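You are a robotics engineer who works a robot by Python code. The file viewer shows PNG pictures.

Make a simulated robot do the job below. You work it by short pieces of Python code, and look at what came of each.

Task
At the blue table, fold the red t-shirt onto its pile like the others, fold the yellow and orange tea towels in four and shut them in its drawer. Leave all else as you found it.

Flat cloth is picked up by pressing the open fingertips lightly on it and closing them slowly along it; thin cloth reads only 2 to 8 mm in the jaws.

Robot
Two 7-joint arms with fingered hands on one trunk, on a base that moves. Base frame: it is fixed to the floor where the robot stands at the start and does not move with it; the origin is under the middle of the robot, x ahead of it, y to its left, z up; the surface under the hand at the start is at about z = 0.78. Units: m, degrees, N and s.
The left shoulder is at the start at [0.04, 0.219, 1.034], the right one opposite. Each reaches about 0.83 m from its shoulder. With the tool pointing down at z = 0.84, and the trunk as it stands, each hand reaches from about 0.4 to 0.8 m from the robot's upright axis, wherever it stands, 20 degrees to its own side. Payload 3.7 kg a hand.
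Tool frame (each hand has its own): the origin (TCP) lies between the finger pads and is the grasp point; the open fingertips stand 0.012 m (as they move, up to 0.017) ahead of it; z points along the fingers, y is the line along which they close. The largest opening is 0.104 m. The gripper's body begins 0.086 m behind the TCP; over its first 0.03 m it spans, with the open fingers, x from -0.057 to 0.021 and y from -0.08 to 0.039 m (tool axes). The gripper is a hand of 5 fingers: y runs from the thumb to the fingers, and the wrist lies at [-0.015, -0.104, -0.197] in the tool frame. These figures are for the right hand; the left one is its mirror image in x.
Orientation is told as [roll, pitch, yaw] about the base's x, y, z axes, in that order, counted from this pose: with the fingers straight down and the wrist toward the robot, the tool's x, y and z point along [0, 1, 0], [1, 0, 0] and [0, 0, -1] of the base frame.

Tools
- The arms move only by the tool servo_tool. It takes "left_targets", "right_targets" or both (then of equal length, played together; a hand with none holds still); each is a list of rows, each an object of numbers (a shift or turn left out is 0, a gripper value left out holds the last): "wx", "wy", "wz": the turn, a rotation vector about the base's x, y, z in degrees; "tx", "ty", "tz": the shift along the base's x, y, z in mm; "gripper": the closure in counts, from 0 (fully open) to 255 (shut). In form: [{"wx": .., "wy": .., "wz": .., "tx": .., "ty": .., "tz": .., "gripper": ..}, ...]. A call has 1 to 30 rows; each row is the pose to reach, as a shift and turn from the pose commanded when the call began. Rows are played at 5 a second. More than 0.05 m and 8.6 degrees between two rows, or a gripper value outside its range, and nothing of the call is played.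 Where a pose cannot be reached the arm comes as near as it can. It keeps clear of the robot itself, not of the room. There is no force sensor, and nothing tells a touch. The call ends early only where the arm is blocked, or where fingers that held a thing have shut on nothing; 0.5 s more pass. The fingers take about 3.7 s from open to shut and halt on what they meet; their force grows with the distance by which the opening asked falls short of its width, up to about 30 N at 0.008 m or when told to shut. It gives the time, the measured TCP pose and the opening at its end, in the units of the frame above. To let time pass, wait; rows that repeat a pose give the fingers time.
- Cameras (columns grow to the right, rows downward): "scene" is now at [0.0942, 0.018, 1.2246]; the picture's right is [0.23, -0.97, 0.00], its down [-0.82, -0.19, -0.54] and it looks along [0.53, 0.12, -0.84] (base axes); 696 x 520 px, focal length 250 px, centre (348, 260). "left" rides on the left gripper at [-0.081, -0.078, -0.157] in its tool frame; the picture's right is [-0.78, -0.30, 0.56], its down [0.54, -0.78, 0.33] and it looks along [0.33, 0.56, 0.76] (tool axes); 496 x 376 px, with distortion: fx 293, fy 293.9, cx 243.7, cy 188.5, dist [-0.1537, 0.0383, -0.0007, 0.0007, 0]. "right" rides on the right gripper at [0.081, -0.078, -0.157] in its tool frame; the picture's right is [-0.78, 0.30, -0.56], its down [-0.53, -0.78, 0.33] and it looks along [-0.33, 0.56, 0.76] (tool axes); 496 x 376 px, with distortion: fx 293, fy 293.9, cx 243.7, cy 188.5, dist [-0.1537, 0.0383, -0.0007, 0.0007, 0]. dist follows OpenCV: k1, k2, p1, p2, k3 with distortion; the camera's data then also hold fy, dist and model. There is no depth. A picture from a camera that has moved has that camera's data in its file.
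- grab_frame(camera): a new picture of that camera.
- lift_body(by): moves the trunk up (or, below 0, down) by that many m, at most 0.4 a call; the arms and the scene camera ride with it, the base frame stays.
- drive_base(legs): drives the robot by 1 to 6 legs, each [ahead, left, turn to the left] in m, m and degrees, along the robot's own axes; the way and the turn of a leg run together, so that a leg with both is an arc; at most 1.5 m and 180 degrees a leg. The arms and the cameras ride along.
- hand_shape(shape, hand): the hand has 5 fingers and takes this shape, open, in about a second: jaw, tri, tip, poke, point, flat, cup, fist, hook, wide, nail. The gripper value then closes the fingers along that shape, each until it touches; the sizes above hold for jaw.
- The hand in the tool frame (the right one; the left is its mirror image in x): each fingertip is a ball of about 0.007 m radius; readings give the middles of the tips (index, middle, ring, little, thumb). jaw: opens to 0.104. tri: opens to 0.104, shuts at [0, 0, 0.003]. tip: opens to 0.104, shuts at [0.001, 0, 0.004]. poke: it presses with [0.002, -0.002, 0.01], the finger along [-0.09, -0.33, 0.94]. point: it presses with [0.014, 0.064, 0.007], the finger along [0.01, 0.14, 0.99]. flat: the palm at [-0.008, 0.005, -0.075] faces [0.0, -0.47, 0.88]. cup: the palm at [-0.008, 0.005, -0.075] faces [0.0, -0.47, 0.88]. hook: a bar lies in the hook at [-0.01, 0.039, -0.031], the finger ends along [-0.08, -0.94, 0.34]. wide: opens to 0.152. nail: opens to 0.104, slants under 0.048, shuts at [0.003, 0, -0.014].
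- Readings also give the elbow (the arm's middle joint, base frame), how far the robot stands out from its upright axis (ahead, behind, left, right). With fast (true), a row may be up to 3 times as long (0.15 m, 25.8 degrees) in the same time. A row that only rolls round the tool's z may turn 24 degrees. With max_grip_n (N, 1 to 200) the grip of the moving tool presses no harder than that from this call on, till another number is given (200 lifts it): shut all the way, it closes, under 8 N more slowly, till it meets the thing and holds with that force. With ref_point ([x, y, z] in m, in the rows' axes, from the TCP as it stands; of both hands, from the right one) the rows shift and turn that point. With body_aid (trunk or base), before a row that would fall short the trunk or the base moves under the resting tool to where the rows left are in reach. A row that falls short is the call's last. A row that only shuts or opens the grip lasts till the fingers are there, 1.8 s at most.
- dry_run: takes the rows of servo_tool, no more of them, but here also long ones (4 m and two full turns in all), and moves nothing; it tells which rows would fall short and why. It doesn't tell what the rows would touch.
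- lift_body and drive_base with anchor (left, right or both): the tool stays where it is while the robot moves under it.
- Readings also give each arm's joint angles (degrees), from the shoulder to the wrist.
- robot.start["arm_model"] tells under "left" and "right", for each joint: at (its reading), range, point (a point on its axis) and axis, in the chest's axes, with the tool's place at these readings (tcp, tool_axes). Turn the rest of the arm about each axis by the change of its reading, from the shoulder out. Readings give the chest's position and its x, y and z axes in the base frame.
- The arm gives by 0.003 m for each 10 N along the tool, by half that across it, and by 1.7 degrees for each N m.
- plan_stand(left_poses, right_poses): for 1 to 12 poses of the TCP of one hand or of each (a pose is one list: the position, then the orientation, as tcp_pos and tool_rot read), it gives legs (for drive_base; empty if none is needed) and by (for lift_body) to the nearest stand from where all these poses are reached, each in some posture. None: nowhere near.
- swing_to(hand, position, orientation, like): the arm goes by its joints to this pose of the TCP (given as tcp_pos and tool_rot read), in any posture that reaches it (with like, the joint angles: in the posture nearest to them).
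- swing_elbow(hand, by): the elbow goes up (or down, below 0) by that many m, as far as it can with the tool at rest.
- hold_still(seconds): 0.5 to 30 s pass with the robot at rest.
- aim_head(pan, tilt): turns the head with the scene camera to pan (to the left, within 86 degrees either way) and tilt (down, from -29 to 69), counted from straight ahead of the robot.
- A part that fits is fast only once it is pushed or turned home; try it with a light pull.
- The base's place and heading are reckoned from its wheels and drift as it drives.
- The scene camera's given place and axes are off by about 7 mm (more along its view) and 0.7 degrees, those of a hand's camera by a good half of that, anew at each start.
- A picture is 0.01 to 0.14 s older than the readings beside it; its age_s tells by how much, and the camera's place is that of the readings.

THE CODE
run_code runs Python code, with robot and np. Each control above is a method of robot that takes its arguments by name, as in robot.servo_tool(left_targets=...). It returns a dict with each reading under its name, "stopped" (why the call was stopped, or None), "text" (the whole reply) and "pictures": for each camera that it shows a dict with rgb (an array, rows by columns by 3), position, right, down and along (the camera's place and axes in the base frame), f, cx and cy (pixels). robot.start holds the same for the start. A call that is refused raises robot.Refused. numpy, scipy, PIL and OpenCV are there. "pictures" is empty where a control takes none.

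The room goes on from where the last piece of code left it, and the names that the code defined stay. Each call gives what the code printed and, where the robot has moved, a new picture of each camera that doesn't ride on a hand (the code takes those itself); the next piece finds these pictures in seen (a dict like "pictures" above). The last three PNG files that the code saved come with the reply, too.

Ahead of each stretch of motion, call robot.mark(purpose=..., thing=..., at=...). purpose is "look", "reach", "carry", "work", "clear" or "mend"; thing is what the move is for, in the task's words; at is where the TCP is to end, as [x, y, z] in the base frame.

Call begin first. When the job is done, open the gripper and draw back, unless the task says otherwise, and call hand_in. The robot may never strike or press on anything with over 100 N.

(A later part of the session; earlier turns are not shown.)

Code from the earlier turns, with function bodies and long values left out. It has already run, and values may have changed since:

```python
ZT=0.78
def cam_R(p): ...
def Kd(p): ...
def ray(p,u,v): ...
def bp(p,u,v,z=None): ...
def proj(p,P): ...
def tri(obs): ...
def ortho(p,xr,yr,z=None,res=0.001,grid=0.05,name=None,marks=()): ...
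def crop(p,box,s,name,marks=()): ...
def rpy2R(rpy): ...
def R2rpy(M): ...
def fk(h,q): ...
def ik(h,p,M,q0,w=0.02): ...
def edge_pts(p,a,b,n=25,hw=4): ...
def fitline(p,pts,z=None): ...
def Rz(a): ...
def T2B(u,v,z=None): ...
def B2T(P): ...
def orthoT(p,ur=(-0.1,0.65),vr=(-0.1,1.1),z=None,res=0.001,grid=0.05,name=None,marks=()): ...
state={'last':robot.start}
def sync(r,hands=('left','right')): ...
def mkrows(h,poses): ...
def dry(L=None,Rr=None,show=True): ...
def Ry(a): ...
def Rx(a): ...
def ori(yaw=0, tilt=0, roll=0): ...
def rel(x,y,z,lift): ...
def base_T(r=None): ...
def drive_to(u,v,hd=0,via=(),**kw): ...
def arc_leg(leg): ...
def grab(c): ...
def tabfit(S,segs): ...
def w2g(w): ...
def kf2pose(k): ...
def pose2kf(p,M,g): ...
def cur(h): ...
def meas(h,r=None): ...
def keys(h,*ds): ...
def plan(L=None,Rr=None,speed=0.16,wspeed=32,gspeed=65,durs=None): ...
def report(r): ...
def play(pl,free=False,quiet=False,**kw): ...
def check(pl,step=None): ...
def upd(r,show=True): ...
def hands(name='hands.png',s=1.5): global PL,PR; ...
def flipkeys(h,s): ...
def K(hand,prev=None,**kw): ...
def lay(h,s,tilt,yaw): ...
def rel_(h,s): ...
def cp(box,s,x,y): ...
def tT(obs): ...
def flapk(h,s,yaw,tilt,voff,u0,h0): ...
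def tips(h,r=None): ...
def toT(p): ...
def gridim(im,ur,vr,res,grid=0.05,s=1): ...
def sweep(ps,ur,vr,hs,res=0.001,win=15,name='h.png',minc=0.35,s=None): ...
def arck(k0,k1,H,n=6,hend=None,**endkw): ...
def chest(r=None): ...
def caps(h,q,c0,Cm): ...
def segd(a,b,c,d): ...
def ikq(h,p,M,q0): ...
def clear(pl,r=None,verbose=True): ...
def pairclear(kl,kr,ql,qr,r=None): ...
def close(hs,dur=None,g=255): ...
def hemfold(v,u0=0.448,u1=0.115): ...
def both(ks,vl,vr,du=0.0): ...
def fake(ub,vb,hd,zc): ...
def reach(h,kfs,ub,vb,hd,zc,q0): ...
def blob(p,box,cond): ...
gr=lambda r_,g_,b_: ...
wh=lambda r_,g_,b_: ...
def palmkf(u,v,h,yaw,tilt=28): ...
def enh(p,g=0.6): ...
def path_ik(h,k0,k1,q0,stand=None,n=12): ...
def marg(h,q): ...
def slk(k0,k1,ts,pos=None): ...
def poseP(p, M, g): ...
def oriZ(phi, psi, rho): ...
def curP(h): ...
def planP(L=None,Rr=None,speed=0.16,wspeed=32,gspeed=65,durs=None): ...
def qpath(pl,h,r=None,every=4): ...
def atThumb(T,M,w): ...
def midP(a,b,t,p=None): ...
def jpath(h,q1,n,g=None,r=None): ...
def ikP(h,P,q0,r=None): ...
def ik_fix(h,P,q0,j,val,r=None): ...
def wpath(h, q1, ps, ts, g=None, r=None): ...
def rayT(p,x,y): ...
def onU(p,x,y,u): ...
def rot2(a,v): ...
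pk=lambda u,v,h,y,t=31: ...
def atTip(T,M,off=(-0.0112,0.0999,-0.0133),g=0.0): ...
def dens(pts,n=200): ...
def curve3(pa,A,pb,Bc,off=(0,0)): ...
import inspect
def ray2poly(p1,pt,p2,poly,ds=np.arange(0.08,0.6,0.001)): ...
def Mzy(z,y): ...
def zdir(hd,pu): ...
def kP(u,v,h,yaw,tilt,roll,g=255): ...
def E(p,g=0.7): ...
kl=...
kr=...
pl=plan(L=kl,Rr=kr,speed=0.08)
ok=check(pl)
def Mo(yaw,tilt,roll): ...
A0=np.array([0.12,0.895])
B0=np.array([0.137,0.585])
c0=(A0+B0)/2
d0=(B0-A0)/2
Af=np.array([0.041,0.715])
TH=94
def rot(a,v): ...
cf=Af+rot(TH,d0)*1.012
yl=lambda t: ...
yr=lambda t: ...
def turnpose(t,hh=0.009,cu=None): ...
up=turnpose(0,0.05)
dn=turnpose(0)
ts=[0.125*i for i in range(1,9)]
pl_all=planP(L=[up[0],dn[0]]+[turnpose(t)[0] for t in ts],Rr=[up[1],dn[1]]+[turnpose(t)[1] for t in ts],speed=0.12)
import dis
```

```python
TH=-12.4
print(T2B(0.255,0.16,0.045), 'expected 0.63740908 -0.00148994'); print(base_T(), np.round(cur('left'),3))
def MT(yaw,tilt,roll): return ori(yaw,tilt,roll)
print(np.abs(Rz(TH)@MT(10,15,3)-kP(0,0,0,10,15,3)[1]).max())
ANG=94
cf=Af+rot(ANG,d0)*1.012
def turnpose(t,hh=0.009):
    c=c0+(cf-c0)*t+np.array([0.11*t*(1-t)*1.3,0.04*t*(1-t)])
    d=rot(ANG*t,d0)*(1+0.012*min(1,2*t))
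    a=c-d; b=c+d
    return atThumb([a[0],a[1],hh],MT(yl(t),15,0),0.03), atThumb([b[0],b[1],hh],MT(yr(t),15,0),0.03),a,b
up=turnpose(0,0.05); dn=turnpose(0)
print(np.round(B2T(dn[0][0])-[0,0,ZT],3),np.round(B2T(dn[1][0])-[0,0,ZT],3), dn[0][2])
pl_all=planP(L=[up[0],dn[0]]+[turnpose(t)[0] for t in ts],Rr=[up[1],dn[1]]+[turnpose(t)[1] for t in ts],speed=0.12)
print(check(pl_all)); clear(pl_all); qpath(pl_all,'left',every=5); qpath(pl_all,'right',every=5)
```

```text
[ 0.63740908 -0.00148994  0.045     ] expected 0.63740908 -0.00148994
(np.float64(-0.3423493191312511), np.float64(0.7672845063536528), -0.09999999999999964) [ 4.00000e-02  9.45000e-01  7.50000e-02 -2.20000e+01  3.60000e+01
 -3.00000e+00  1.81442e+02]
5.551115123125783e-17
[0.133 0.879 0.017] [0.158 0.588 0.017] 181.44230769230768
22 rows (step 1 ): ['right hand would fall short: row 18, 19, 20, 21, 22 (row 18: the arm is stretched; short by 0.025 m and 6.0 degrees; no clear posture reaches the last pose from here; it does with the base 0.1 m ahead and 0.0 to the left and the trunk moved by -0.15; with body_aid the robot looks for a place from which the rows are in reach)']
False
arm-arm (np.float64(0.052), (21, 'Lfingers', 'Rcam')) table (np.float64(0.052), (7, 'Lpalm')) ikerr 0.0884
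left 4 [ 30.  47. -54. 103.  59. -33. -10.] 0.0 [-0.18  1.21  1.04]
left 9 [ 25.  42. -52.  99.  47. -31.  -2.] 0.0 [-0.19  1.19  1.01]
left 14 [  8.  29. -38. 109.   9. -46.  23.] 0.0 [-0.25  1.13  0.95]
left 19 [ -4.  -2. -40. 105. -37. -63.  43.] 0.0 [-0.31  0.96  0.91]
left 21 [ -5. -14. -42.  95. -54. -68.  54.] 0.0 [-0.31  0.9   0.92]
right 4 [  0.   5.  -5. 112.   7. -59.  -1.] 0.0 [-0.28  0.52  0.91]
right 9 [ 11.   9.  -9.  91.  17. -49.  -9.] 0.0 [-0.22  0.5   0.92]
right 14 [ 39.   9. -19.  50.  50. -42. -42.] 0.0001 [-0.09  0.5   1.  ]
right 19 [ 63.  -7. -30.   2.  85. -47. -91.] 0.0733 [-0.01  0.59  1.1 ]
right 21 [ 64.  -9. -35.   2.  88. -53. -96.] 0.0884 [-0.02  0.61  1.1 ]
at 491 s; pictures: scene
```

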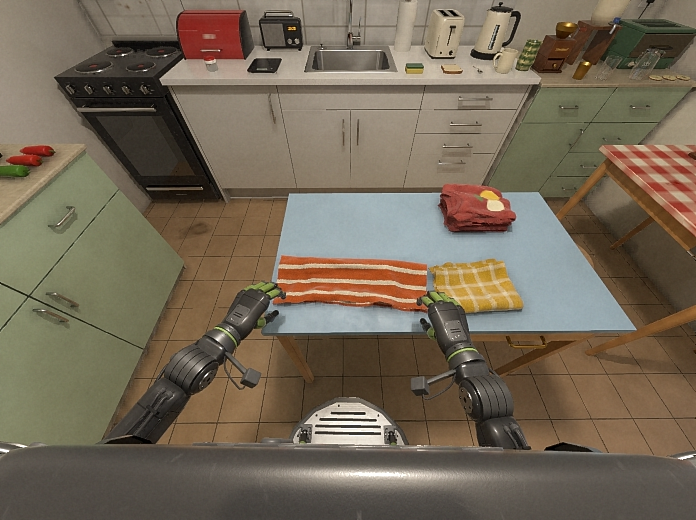

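```python
B0=np.array([0.14,0.605]); c0=(A0+B0)/2; d0=(B0-A0)/2; cf=Af+rot(ANG,d0)*1.012
for (l0,l1,r0,r1) in [(-50,-5,0,40),(-50,-10,-5,32)]:
    yl=lambda t:l0+(l1-l0)*t; yr=lambda t:r0+(r1-r0)*t
    up=turnpose(0,0.05); dn=turnpose(0)
    pl_all=planP(L=[up[0],dn[0]]+[turnpose(t)[0] for t in ts],Rr=[up[1],dn[1]]+[turnpose(t)[1] for t in ts],speed=0.12)
    print(check(pl_all)); clear(pl_all); qpath(pl_all,'left',every=10); qpath(pl_all,'right',every=10)
print(np.round(turnpose(1)[2:],3))
```

```text
21 rows (step 1 ): ['right hand would fall short: row 20, 21 (row 20: the arm is stretched; short by 0.009 m and 2.0 degrees; the last pose is in reach with the trunk moved by -0.15 m; with body_aid the robot looks for a place from which the rows are in reach)']
False
arm-arm (np.float64(0.069), (19, 'Lcam', 'Rupper')) table (np.float64(0.052), (7, 'Lpalm')) ikerr 0.0062
left 9 [ 23.  41. -50.  99.  46. -32.  -3.] 0.0 [-0.19  1.18  1.  ]
left 19 [ -3.  -2. -41. 104. -32. -60.  37.] 0.0 [-0.3   0.96  0.91]
left 20 [ -4.  -7. -42. 101. -39. -61.  41.] 0.0 [-0.31  0.93  0.91]
right 9 [ 10.  -4.  -3.  91.  -1. -50.  -3.] 0.0 [-0.23  0.57  0.92]
right 19 [ 58.  -8. -16.  12.  54. -28. -57.] 0.0062 [-0.03  0.6   1.08]
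right 20 [ 61. -10. -16.   4.  62. -27. -67.] 0.0052 [-0.02  0.61  1.1 ]
21 rows (step 1 ): ['every row is in reach']
True
arm-arm (np.float64(0.039), (20, 'Lcam', 'Rupper')) table (np.float64(0.052), (7, 'Lpalm')) ikerr 0.0002
left 9 [ 23.  41. -51.  99.  47. -32.  -4.] 0.0 [-0.19  1.18  1.01]
left 19 [ -1.   1. -42. 105. -27. -58.  33.] 0.0 [-0.29  0.97  0.91]
left 20 [ -2.  -4. -43. 102. -34. -59.  37.] 0.0 [-0.3   0.95  0.91]
right 9 [ 10. -10.   1.  91.  -9. -49.  -1.] 0.0 [-0.23  0.6   0.92]
right 19 [ 55. -10.  -8.  16.  33. -25. -40.] 0.0001 [-0.03  0.61  1.07]
right 20 [ 54. -11.  -8.  19.  34. -27. -42.] 0.0002 [-0.04  0.61  1.06]
[[0.041 0.715]
 [0.332 0.756]]
at 491 s; pictures: scene
```

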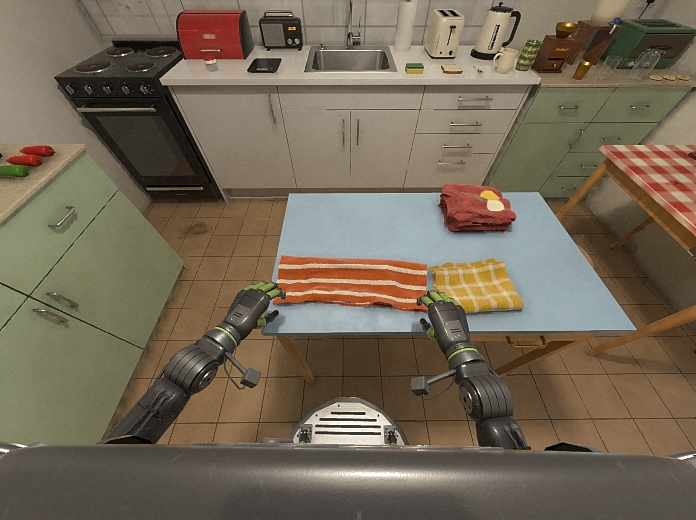

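```python
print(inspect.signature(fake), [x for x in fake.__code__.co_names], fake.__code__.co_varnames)
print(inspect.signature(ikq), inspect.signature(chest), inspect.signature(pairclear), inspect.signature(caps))
r=state['last']; print(r['chest position'], r['trunk travel left (down, up)'])
import copy
r2=copy.copy(r); r2['chest position']=np.array(r['chest position'])-[0,0,0.12]
B0=np.array([0.138,0.59]); Af=np.array([0.041,0.745]); c0=(A0+B0)/2; d0=(B0-A0)/2; cf=Af+rot(ANG,d0)*1.012
l0,l1,r0,r1=(-50,-8,0,42)
up=turnpose(0,0.05); dn=turnpose(0)
pl_all=planP(L=[up[0],dn[0]]+[turnpose(t)[0] for t in ts],Rr=[up[1],dn[1]]+[turnpose(t)[1] for t in ts],speed=0.12)
clear(pl_all,r2); qpath(pl_all,'left',r2,every=5); qpath(pl_all,'right',r2,every=5)
```

```text
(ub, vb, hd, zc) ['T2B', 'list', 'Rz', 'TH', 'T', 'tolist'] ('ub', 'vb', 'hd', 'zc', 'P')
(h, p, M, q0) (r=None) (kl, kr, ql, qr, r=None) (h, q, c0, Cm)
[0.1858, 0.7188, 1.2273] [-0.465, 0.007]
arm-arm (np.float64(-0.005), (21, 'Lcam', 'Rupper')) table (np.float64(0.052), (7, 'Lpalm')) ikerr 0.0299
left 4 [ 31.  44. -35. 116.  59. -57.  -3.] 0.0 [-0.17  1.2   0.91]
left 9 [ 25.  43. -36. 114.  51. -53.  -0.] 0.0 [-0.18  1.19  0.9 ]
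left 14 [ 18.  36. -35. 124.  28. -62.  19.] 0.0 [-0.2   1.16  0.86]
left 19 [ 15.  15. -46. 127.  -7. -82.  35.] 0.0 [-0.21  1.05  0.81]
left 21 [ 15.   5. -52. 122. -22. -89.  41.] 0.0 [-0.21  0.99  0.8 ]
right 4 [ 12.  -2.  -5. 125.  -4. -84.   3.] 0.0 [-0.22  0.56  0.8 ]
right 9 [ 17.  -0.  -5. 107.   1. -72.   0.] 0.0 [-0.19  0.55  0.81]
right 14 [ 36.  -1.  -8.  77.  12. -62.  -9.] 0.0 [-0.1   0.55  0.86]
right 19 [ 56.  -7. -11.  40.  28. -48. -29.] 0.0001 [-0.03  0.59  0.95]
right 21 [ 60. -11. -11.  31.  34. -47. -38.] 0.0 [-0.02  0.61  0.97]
at 491 s; pictures: none, as the robot has not moved
```

```python
def turnpose(t,hh=0.009):
    c=c0+(cf-c0)*t+np.array([0.11*t*(1-t)*1.3,0.04*t*(1-t)])
    d=rot(ANG*t,d0)*(1+0.012*min(1,2*t))
    a=c-d; b=c+d
    return atThumb([a[0],a[1],hh],MT(l0+(l1-l0)*t,15,0),0.03), atThumb([b[0],b[1],hh],MT(r0+(r1-r0)*t,18+14*t,0),0.03),a,b
B0=np.array([0.138,0.592]); Af=np.array([0.041,0.735]); c0=(A0+B0)/2; d0=(B0-A0)/2; cf=Af+rot(ANG,d0)*1.012
for (l0,l1,r0,r1) in [(-55,-20,4,42)]:
    up=turnpose(0,0.05); dn=turnpose(0)
    pl_all=planP(L=[up[0],dn[0]]+[turnpose(t)[0] for t in ts],Rr=[up[1],dn[1]]+[turnpose(t)[1] for t in ts],speed=0.12)
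    print(check(pl_all)); clear(pl_all); qpath(pl_all,'left',every=10); qpath(pl_all,'right',every=10)
print(np.round(turnpose(1)[2:],3))
```

```text
23 rows (step 1 ): ['right hand would fall short: row 22, 23 (row 22: the arm is stretched; short by 0.022 m and 4.0 degrees; the last pose is in reach with the trunk moved by -0.15 m; with body_aid the robot looks for a place from which the rows are in reach)']
False
arm-arm (np.float64(0.044), (21, 'Lfingers', 'Rcam')) table (np.float64(0.049), (19, 'Rpalm')) ikerr 0.0259
left 9 [ 32.  45. -61.  95.  65. -27. -18.] 0.0 [-0.17  1.2   1.03]
left 19 [  6.  22. -43. 110.   1. -50.  24.] 0.0 [-0.25  1.09  0.93]
left 22 [  2.   6. -45. 106. -19. -57.  31.] 0.0 [-0.28  1.    0.91]
right 9 [  4.   1.  -4.  97.   4. -45.  -3.] 0.0 [-0.26  0.54  0.91]
right 19 [ 50.  -2. -24.  23.  88. -20. -78.] 0.0001 [-0.05  0.57  1.04]
right 22 [  59.  -11.   -6.    2.  102.  -29. -116.] 0.0177 [-0.03  0.61  1.08]
[[0.041 0.735]
 [0.346 0.775]]
at 491 s; pictures: scene
```

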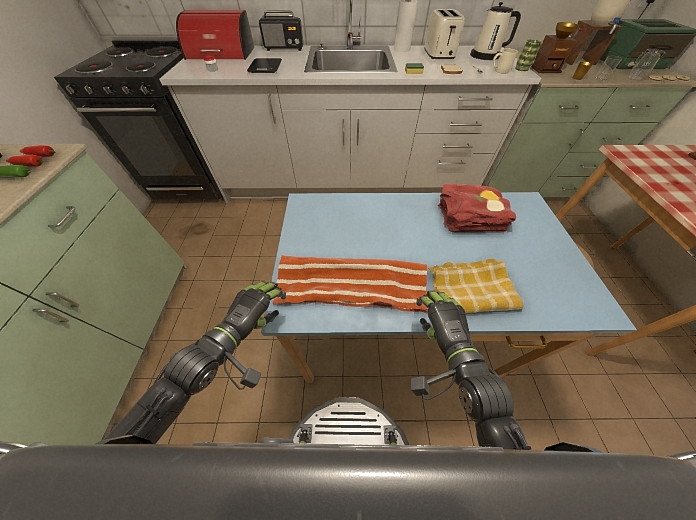

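```python
def turnpose(t,hh=0.009):
    c=c0+(cf-c0)*t+np.array([0.11*t*(1-t)*1.3,0.04*t*(1-t)])
    d=rot(ANG*t,d0)*(1+0.012*min(1,2*t))
    a=c-d; b=c+d
    return atThumb([a[0],a[1],hh],MT(l0+(l1-l0)*t,15,0),0.03), atThumb([b[0],b[1],hh],MT(r0+(r1-r0)*t,14,0),0.03),a,b
B0=np.array([0.14,0.61]); Af=np.array([0.041,0.715]); c0=(A0+B0)/2; d0=(B0-A0)/2; cf=Af+rot(ANG,d0)*1.012
l0,l1,r0,r1=(-55,-22,4,32)
up=turnpose(0,0.05); dn=turnpose(0)
pl_all=planP(L=[up[0],dn[0]]+[turnpose(t)[0] for t in ts],Rr=[up[1],dn[1]]+[turnpose(t)[1] for t in ts],speed=0.12)
ok=check(pl_all); clear(pl_all); qpath(pl_all,'left',every=10); qpath(pl_all,'right',every=10)
print(np.round(turnpose(1)[2:],3))
if ok:
    robot.mark(purpose='reach', thing='orange tea towel', at=[float(x) for x in dn[1][0]])
    pl=planP(L=[up[0],dn[0]],Rr=[up[1],dn[1]],speed=0.11)
    r=play(pl)
    print(np.round(tips('left')[-1],4),np.round(tips('right')[-1],4))
    S=grab('scene'); PL=grab('left'); PR=grab('right'); hands()
```

```text
22 rows (step 1 ): ['every row is in reach']
arm-arm (np.float64(0.046), (21, 'Lcam', 'Rupper')) table (np.float64(0.052), (8, 'Lpalm')) ikerr 0.0003
left 9 [ 32.  44. -61.  95.  63. -27. -16.] 0.0 [-0.17  1.19  1.03]
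left 19 [  6.  14. -46. 108.  -6. -53.  26.] 0.0 [-0.25  1.05  0.92]
left 21 [  4.   4. -47. 104. -19. -57.  31.] 0.0 [-0.27  0.99  0.91]
right 9 [  8.  -3.  -4.  94.   0. -52.  -3.] 0.0 [-0.24  0.56  0.92]
right 19 [ 52.  -8. -12.  24.  30. -29. -32.] 0.0001 [-0.04  0.59  1.05]
right 21 [ 52. -10. -13.  23.  33. -29. -36.] 0.0002 [-0.04  0.61  1.05]
[[0.041 0.715]
 [0.327 0.755]]
["left joints allow a turn about the tool's z of: [170.0, -120.0]", "right joints allow a turn about the tool's z of: [30.0, -230.0]"]
t=493.2 stopped=None
 left: uvh=[0.133  0.8779 0.0205] ytr=[-54.9  15.1   0.1] w=0.0316 err_mm=[ 1.1 -0.1  3.9] elbow=[-0.16  1.19  1.03] q=[ 32  44 -58  94  70 -30 -25]
 right: uvh=[0.1606 0.6122 0.0177] ytr=[ 3.8 14.   0.1] w=0.0310 err_mm=[-0.2  0.7  1.4] elbow=[-0.26  0.48  0.92] q=[  4  12 -19 103  -3 -54  21]
[0.1213 0.8935 0.0128] [0.1409 0.6107 0.0097]
at 493 s; pictures: scene, hands.png
```

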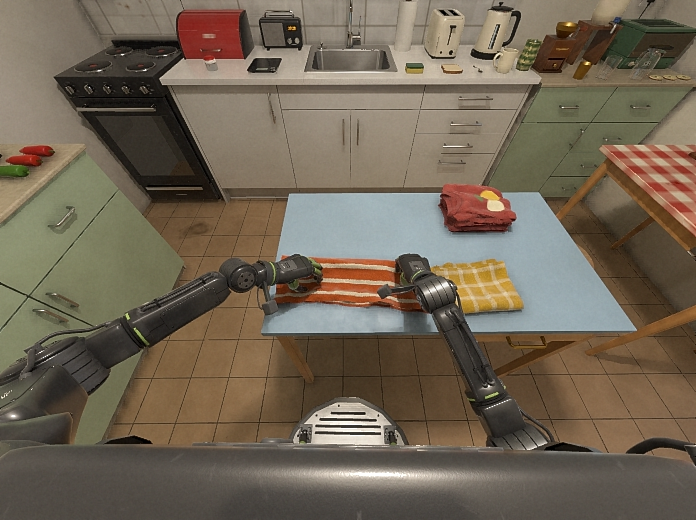

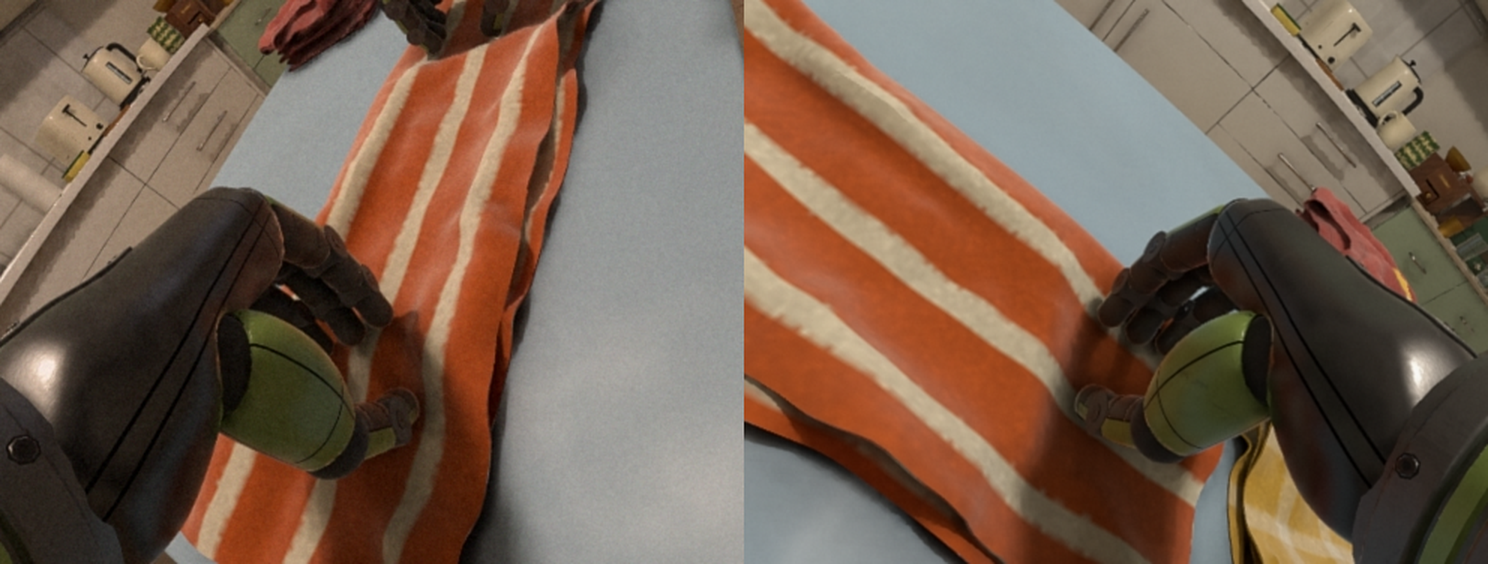

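```python
robot.mark(purpose='work', thing='orange tea towel', at=[float(x) for x in turnpose(1)[1][0]])
hL,hR=0.0095,0.0072
t1=[0.02,0.125,0.25,0.375,0.5]
pl=planP(L=[turnpose(t,hL)[0] for t in t1],Rr=[turnpose(t,hR)[1] for t in t1],speed=0.08)
r=play(pl)
print(np.round(tips('left')[-1],4),np.round(tips('right')[-1],4))
S=grab('scene'); PL=grab('left'); PR=grab('right'); hands()
o=orthoT(S,ur=(-0.1,0.55),vr=(0.4,1.1),z=ZT+0.01,res=0.0007,name='ortho.png')
```

```text
["left joints allow a turn about the tool's z of: [250.0, -70.0]", "right joints allow a turn about the tool's z of: [80.0, -40.0]"]
t=496.2 stopped=None
 left: uvh=[0.0983 0.831  0.0216] ytr=[-38.8  14.9   0.3] w=0.0310 err_mm=[ 1.7 -0.9  4.5] elbow=[-0.22  1.14  0.96] q=[ 14  32 -44 108  23 -42  11]
 right: uvh=[0.3268 0.6704 0.019 ] ytr=[18.  14.1 -0. ] w=0.0293 err_mm=[1.7 1.1 4.5] elbow=[-0.09  0.51  0.99] q=[ 39   8 -32  55  21 -37   5]
[0.0811 0.8435 0.013 ] [0.3061 0.6641 0.01  ]
at 496 s; pictures: scene, hands.png, ortho.png
```

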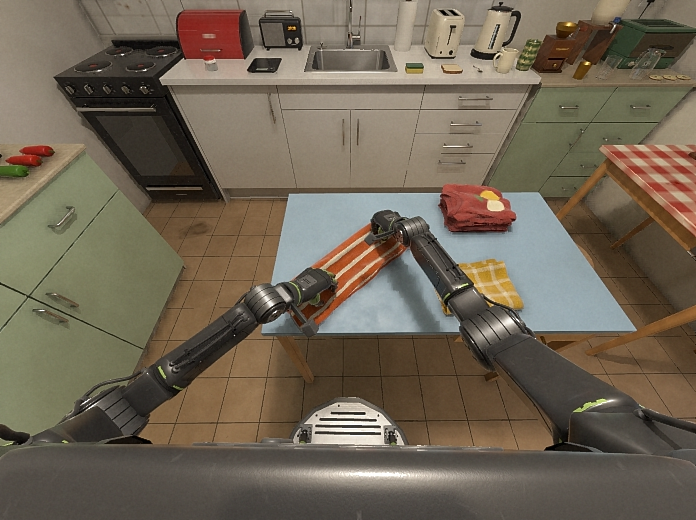

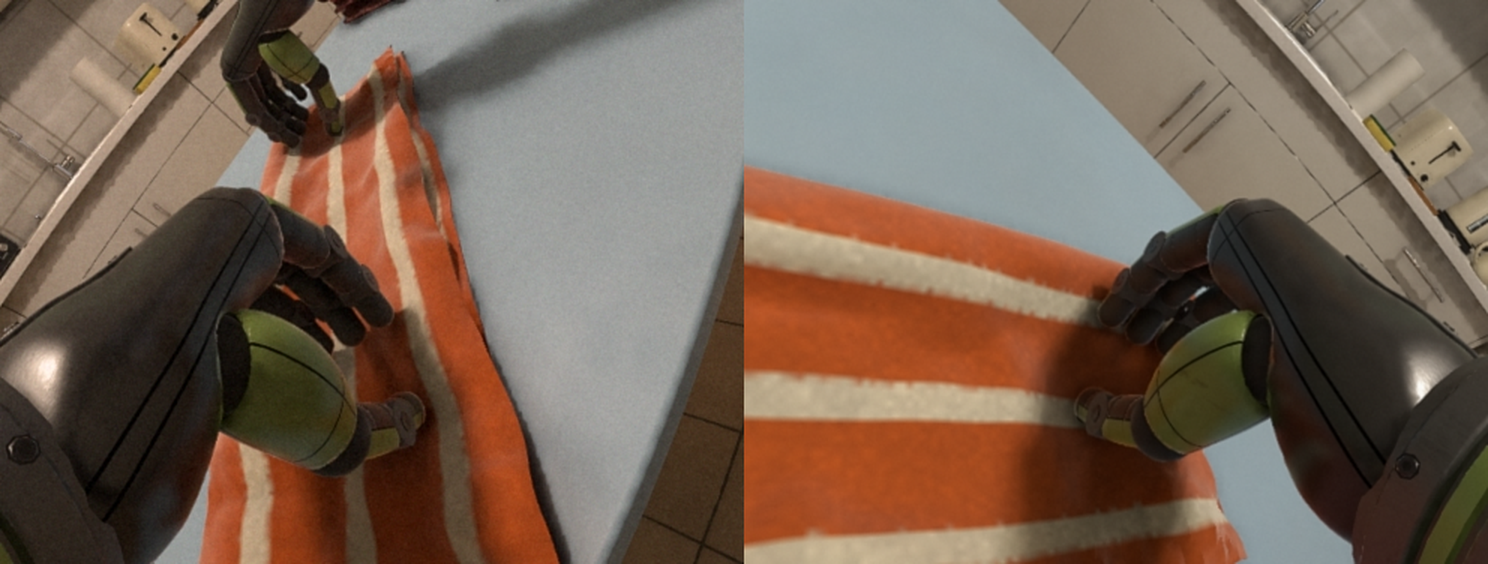

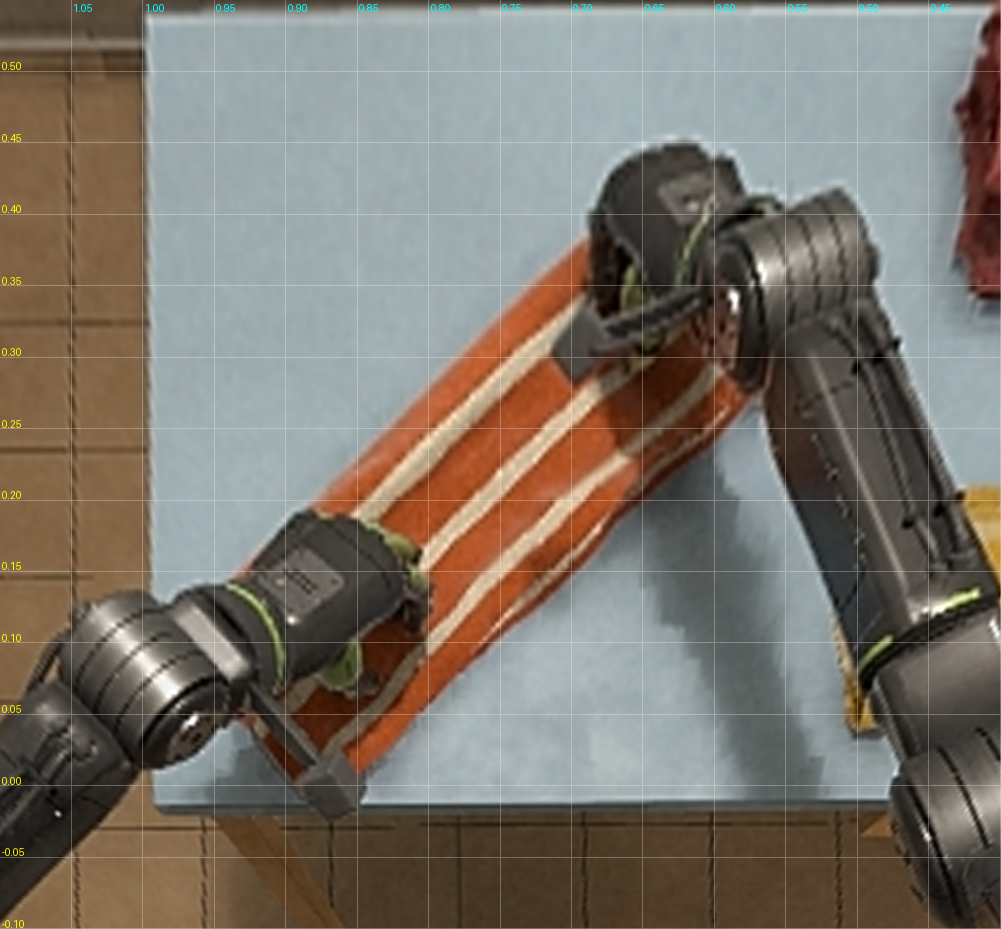

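```python
hL,hR=0.0105,0.008
t2=[0.625,0.75,0.875,1.0]
pl=planP(L=[turnpose(t,hL)[0] for t in t2],Rr=[turnpose(t,hR)[1] for t in t2],speed=0.08)
r=play(pl)
print(np.round(tips('left')[-1],4),np.round(tips('right')[-1],4))
S=grab('scene'); PL=grab('left'); PR=grab('right'); hands()
o=orthoT(S,ur=(-0.1,0.55),vr=(0.4,1.1),z=ZT+0.01,res=0.0007,name='ortho.png')
```

```text
["left joints allow a turn about the tool's z of: [150.0, -20.0]", "right joints allow a turn about the tool's z of: [0.0, 0.0]"]
t=498.5 stopped=None
 left: uvh=[0.0615 0.706  0.0207] ytr=[-22.3  14.9   0.2] w=0.0299 err_mm=[ 1.3 -1.3  2.6] elbow=[-0.26  1.    0.91] q=[  5   5 -49 105 -19 -59  32]
 right: uvh=[0.3483 0.7665 0.0183] ytr=[32.  14.2 -0. ] w=0.0313 err_mm=[3.3 0.1 3. ] elbow=[-0.03  0.58  1.06] q=[ 55  -3 -47  26  54 -25 -21]
[0.0413 0.7146 0.0115] [0.3304 0.7556 0.0102]
at 498 s; pictures: scene, hands.png, ortho.png
```

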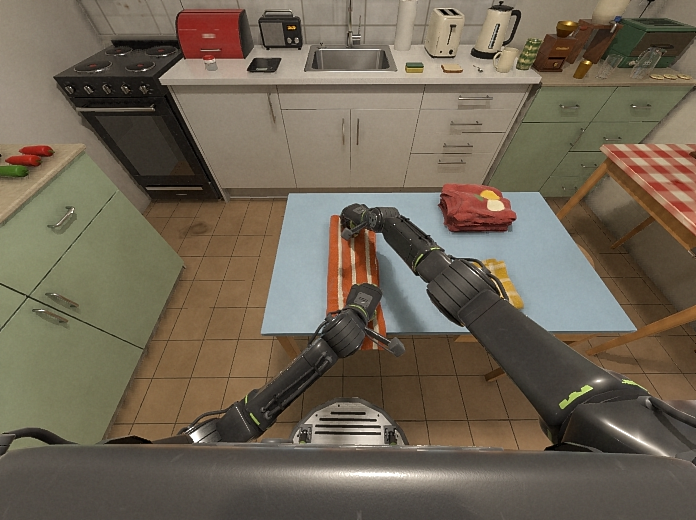

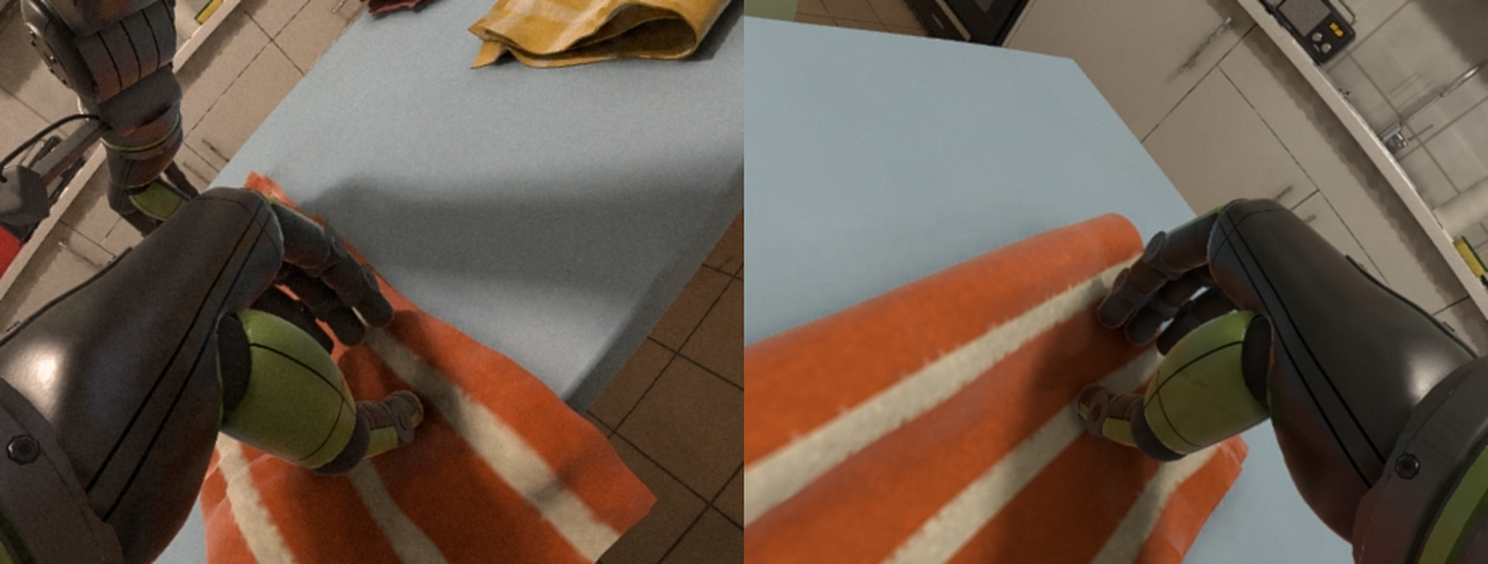

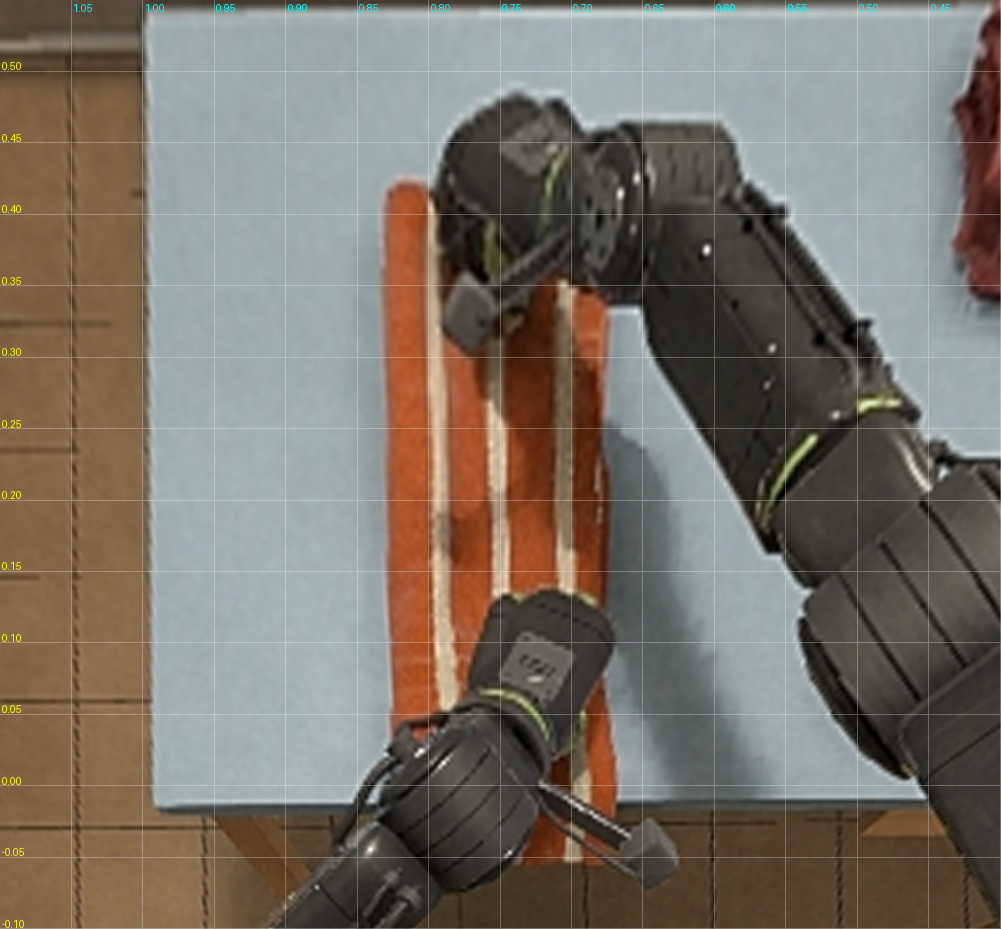

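```python
UB,VB=-0.50,0.75
bu,bv,_=base_T(); du=bu-UB; dv=bv-VB
cl=cur('left'); cr=cur('right')
kl=keys('left',dict(h=0.055,u=cl[0]+0.002,v=cl[1]+0.008),dict(u=-0.075+du,v=0.812+dv,h=0.085,yaw=-28,tilt=50,g=w2g(0.06)))
kr=keys('right',dict(h=0.06,u=cr[0]-0.012,v=cr[1]-0.006),dict(u=0.21,v=0.70,h=0.10,tilt=28,yaw=29,g=w2g(0.045)),dict(u=-0.075+du,v=0.688+dv,h=0.085,yaw=28,tilt=50,g=w2g(0.06)))
kl.insert(1,(kl[0]*0.4+kl[1]*0.6)+np.array([0,0.02,0.015,0,0,0,0]))
pl=plan(L=kl,Rr=kr,speed=0.16)
ok=check(pl); clear(pl); qpath(pl,'left',every=4); qpath(pl,'right',every=4)
print(drive_to(UB,VB,0))
```

```text
10 rows (step 1 ): ['every row is in reach']
arm-arm (np.float64(0.032), (3, 'Lfingers', 'Rcam')) table (np.float64(0.08), (0, 'Lpalm')) ikerr 0.0002
left 3 [  2.  17. -44. 120. -15. -53.  31.] 0.0 [-0.28  1.06  0.92]
left 7 [-11.  24. -31. 116. -26. -15.  41.] 0.0 [-0.34  1.1   0.94]
left 9 [-15.  21. -25. 112. -29.  -3.  41.] 0.0 [-0.36  1.09  0.93]
right 3 [ 39.  20. -47.  81.  29. -41.  13.] 0.0001 [-0.1   0.45  1.  ]
right 7 [  2.  26. -33. 111.  -3. -22.  27.] 0.0001 [-0.27  0.42  0.94]
right 9 [-15.  19. -25. 112. -15.  -4.  25.] 0.0 [-0.36  0.45  0.93]
[[-0.15771790321457407, -0.0175812761944681, 0.09999999999999964]]
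at 498 s; pictures: scene
```

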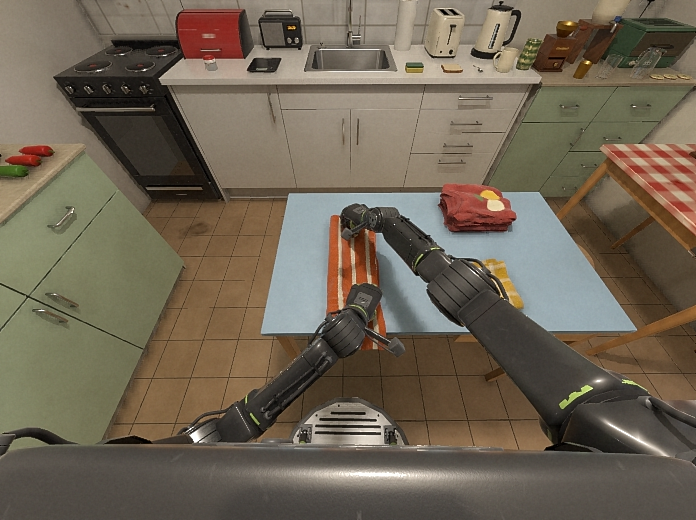

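```python
kl=keys('left',dict(h=0.055,u=cl[0],v=cl[1]+0.012),dict(u=0.068,v=0.805,h=0.085,yaw=-27,tilt=36,g=w2g(0.045)),dict(u=-0.075+du,v=0.812+dv,h=0.085,yaw=-28,tilt=50,g=w2g(0.06)))
kr=keys('right',dict(h=0.06,u=cr[0]-0.012,v=cr[1]-0.012),dict(u=0.22,v=0.68,h=0.10,tilt=28,yaw=29,g=w2g(0.045)),dict(u=-0.075+du,v=0.688+dv,h=0.085,yaw=28,tilt=50,g=w2g(0.06)))
pl=plan(L=kl,Rr=kr,speed=0.15)
ok=check(pl); c_=clear(pl)
if ok and c_[0]>0.035:
    robot.mark(purpose='reach', thing='orange tea towel', at=[float(x) for x in T2B(-0.022,0.698,ZT+0.005)])
    r=play(pl,free=True)
    r=robot.drive_base(legs=[arc_leg(drive_to(UB,VB,0)[0])]); upd(r)
    S=grab('scene'); PL=grab('left'); PR=grab('right'); hands()
    o=orthoT(S,ur=(-0.15,0.5),vr=(0.5,1.0),z=ZT+0.01,res=0.0006,name='ortho.png')
```

```text
11 rows (step 1 ): ['every row is in reach']
arm-arm (np.float64(0.049), (3, 'Lfingers', 'Rcam')) table (np.float64(0.078), (0, 'Lpalm')) ikerr 0.0001
["left joints allow a turn about the tool's z of: [120.0, -30.0]", "right joints allow a turn about the tool's z of: [30.0, -120.0]"]
t=501.8 stopped=None
 left: uvh=[0.0824 0.8286 0.0862] ytr=[-27.5  50.   -0.3] w=0.0592 err_mm=[-0.4 -0.7  1.2] elbow=[-0.36  1.09  0.93] q=[-15  21 -26 112 -33  -4  44]
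 right: uvh=[0.0825 0.706  0.0854] ytr=[28.  50.1  0. ] w=0.0586 err_mm=[-0.2  0.7  0.4] elbow=[-0.36  0.45  0.93] q=[-15  19 -24 112  -4  -3  14]
t=503.8 stopped=None
 left: uvh=[-0.0767  0.8116  0.0867] ytr=[-27.6  50.   -0.2] w=0.0592 err_mm=[0. 0. 0.] elbow=[-0.52  1.07  0.93] q=[-15  21 -26 113 -33  -4  44]
 right: uvh=[-0.0765  0.689   0.0862] ytr=[28.  50.1 -0.1] w=0.0586 err_mm=[0. 0. 0.] elbow=[-0.52  0.44  0.93] q=[-15  19 -24 112  -4  -3  14]
 base [-0.497  0.749 -0.2  ] chest z 1.2275
at 504 s; pictures: scene, hands.png, ortho.png
```

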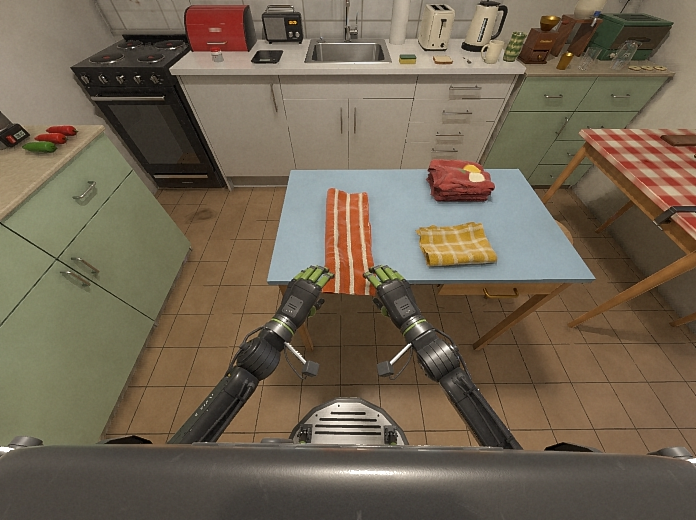

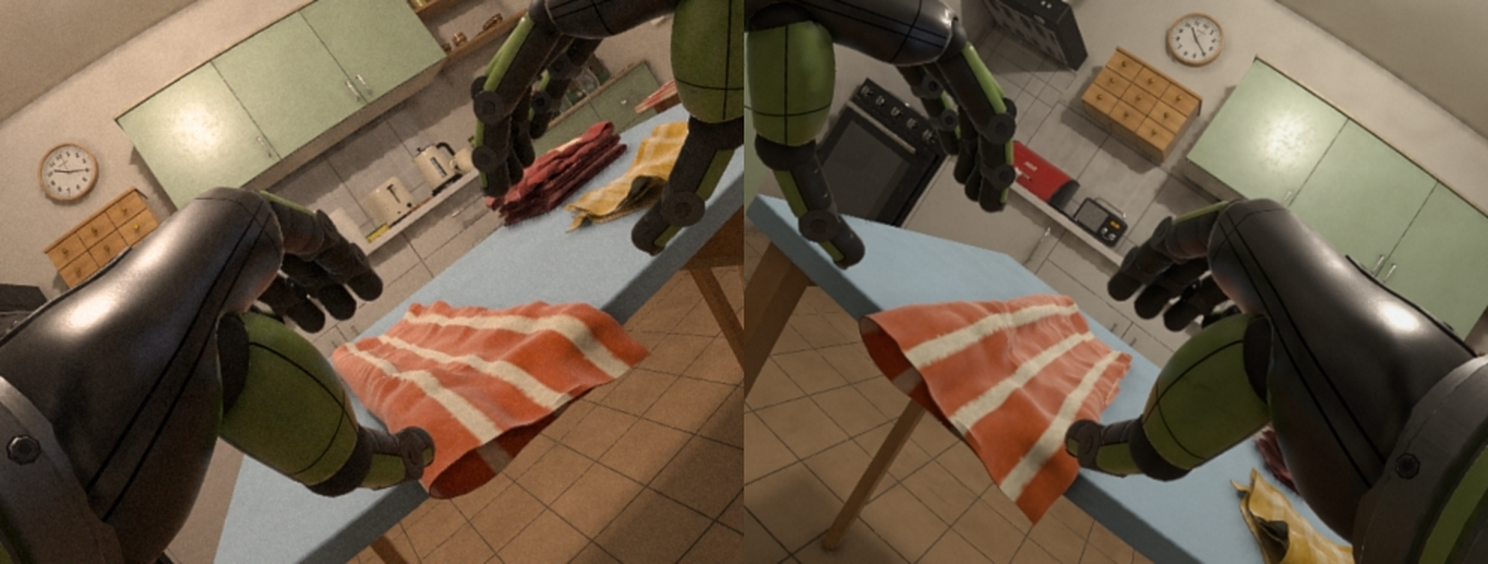

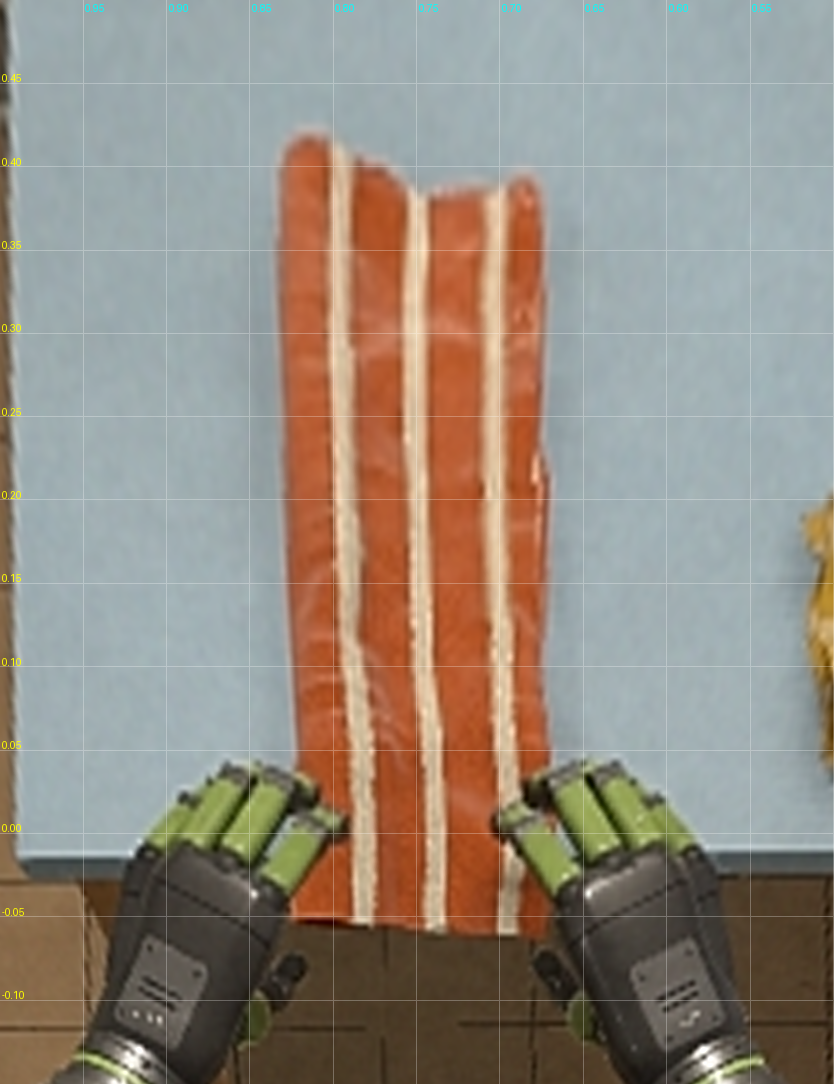

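```python
crop(E(PL),(260,180,450,350),6,'L.png'); crop(E(PR),(60,185,250,360),6,'R.png')
def h2(a,b): return tT([(PL,a[0]/1.5,a[1]/1.5),(PR,(b[0]-744)/1.5,b[1]/1.5)])
for nm,a,b in [('corner',(649,351),(1035,523)),('s1',(624,371),(1010,496)),('s2',(565,400),(958,425)),('s3',(488,438),(913,360)),('low',(503,467),(903,390))]:
    print(nm,h2(a,b))
print('edge L',[np.round(B2T(bp(PL,x/1.5,y/1.5,ZT)),3) for x,y in [(330,535),(400,484),(640,282)]])
print('edge R',[np.round(B2T(bp(PR,(x-744)/1.5,y/1.5,ZT)),3) for x,y in [(1100,490),(1180,548),(830,262)]])
```

```text
corner (array([-0.0418,  0.6695, -0.019 ]), array([0.0031, 0.0031]))
s1 (array([-0.0388,  0.6895, -0.0183]), array([0.0036, 0.0036]))
s2 (array([-4.79e-02,  7.35e-01, -1.00e-04]), array([0.0035, 0.0035]))
s3 (array([-0.0397,  0.7811,  0.0077]), array([0.0029, 0.0029]))
low (array([-0.0271,  0.7817, -0.0192]), array([0.0035, 0.0035]))
edge L [array([-0.005,  0.89 ,  0.78 ]), array([-0.007,  0.836,  0.78 ]), array([-0.012,  0.626,  0.78 ])]
edge R [array([0.009, 0.647, 0.78 ]), array([0.012, 0.583, 0.78 ]), array([0.005, 0.9  , 0.78 ])]
at 504 s; pictures: L.png, R.png
```

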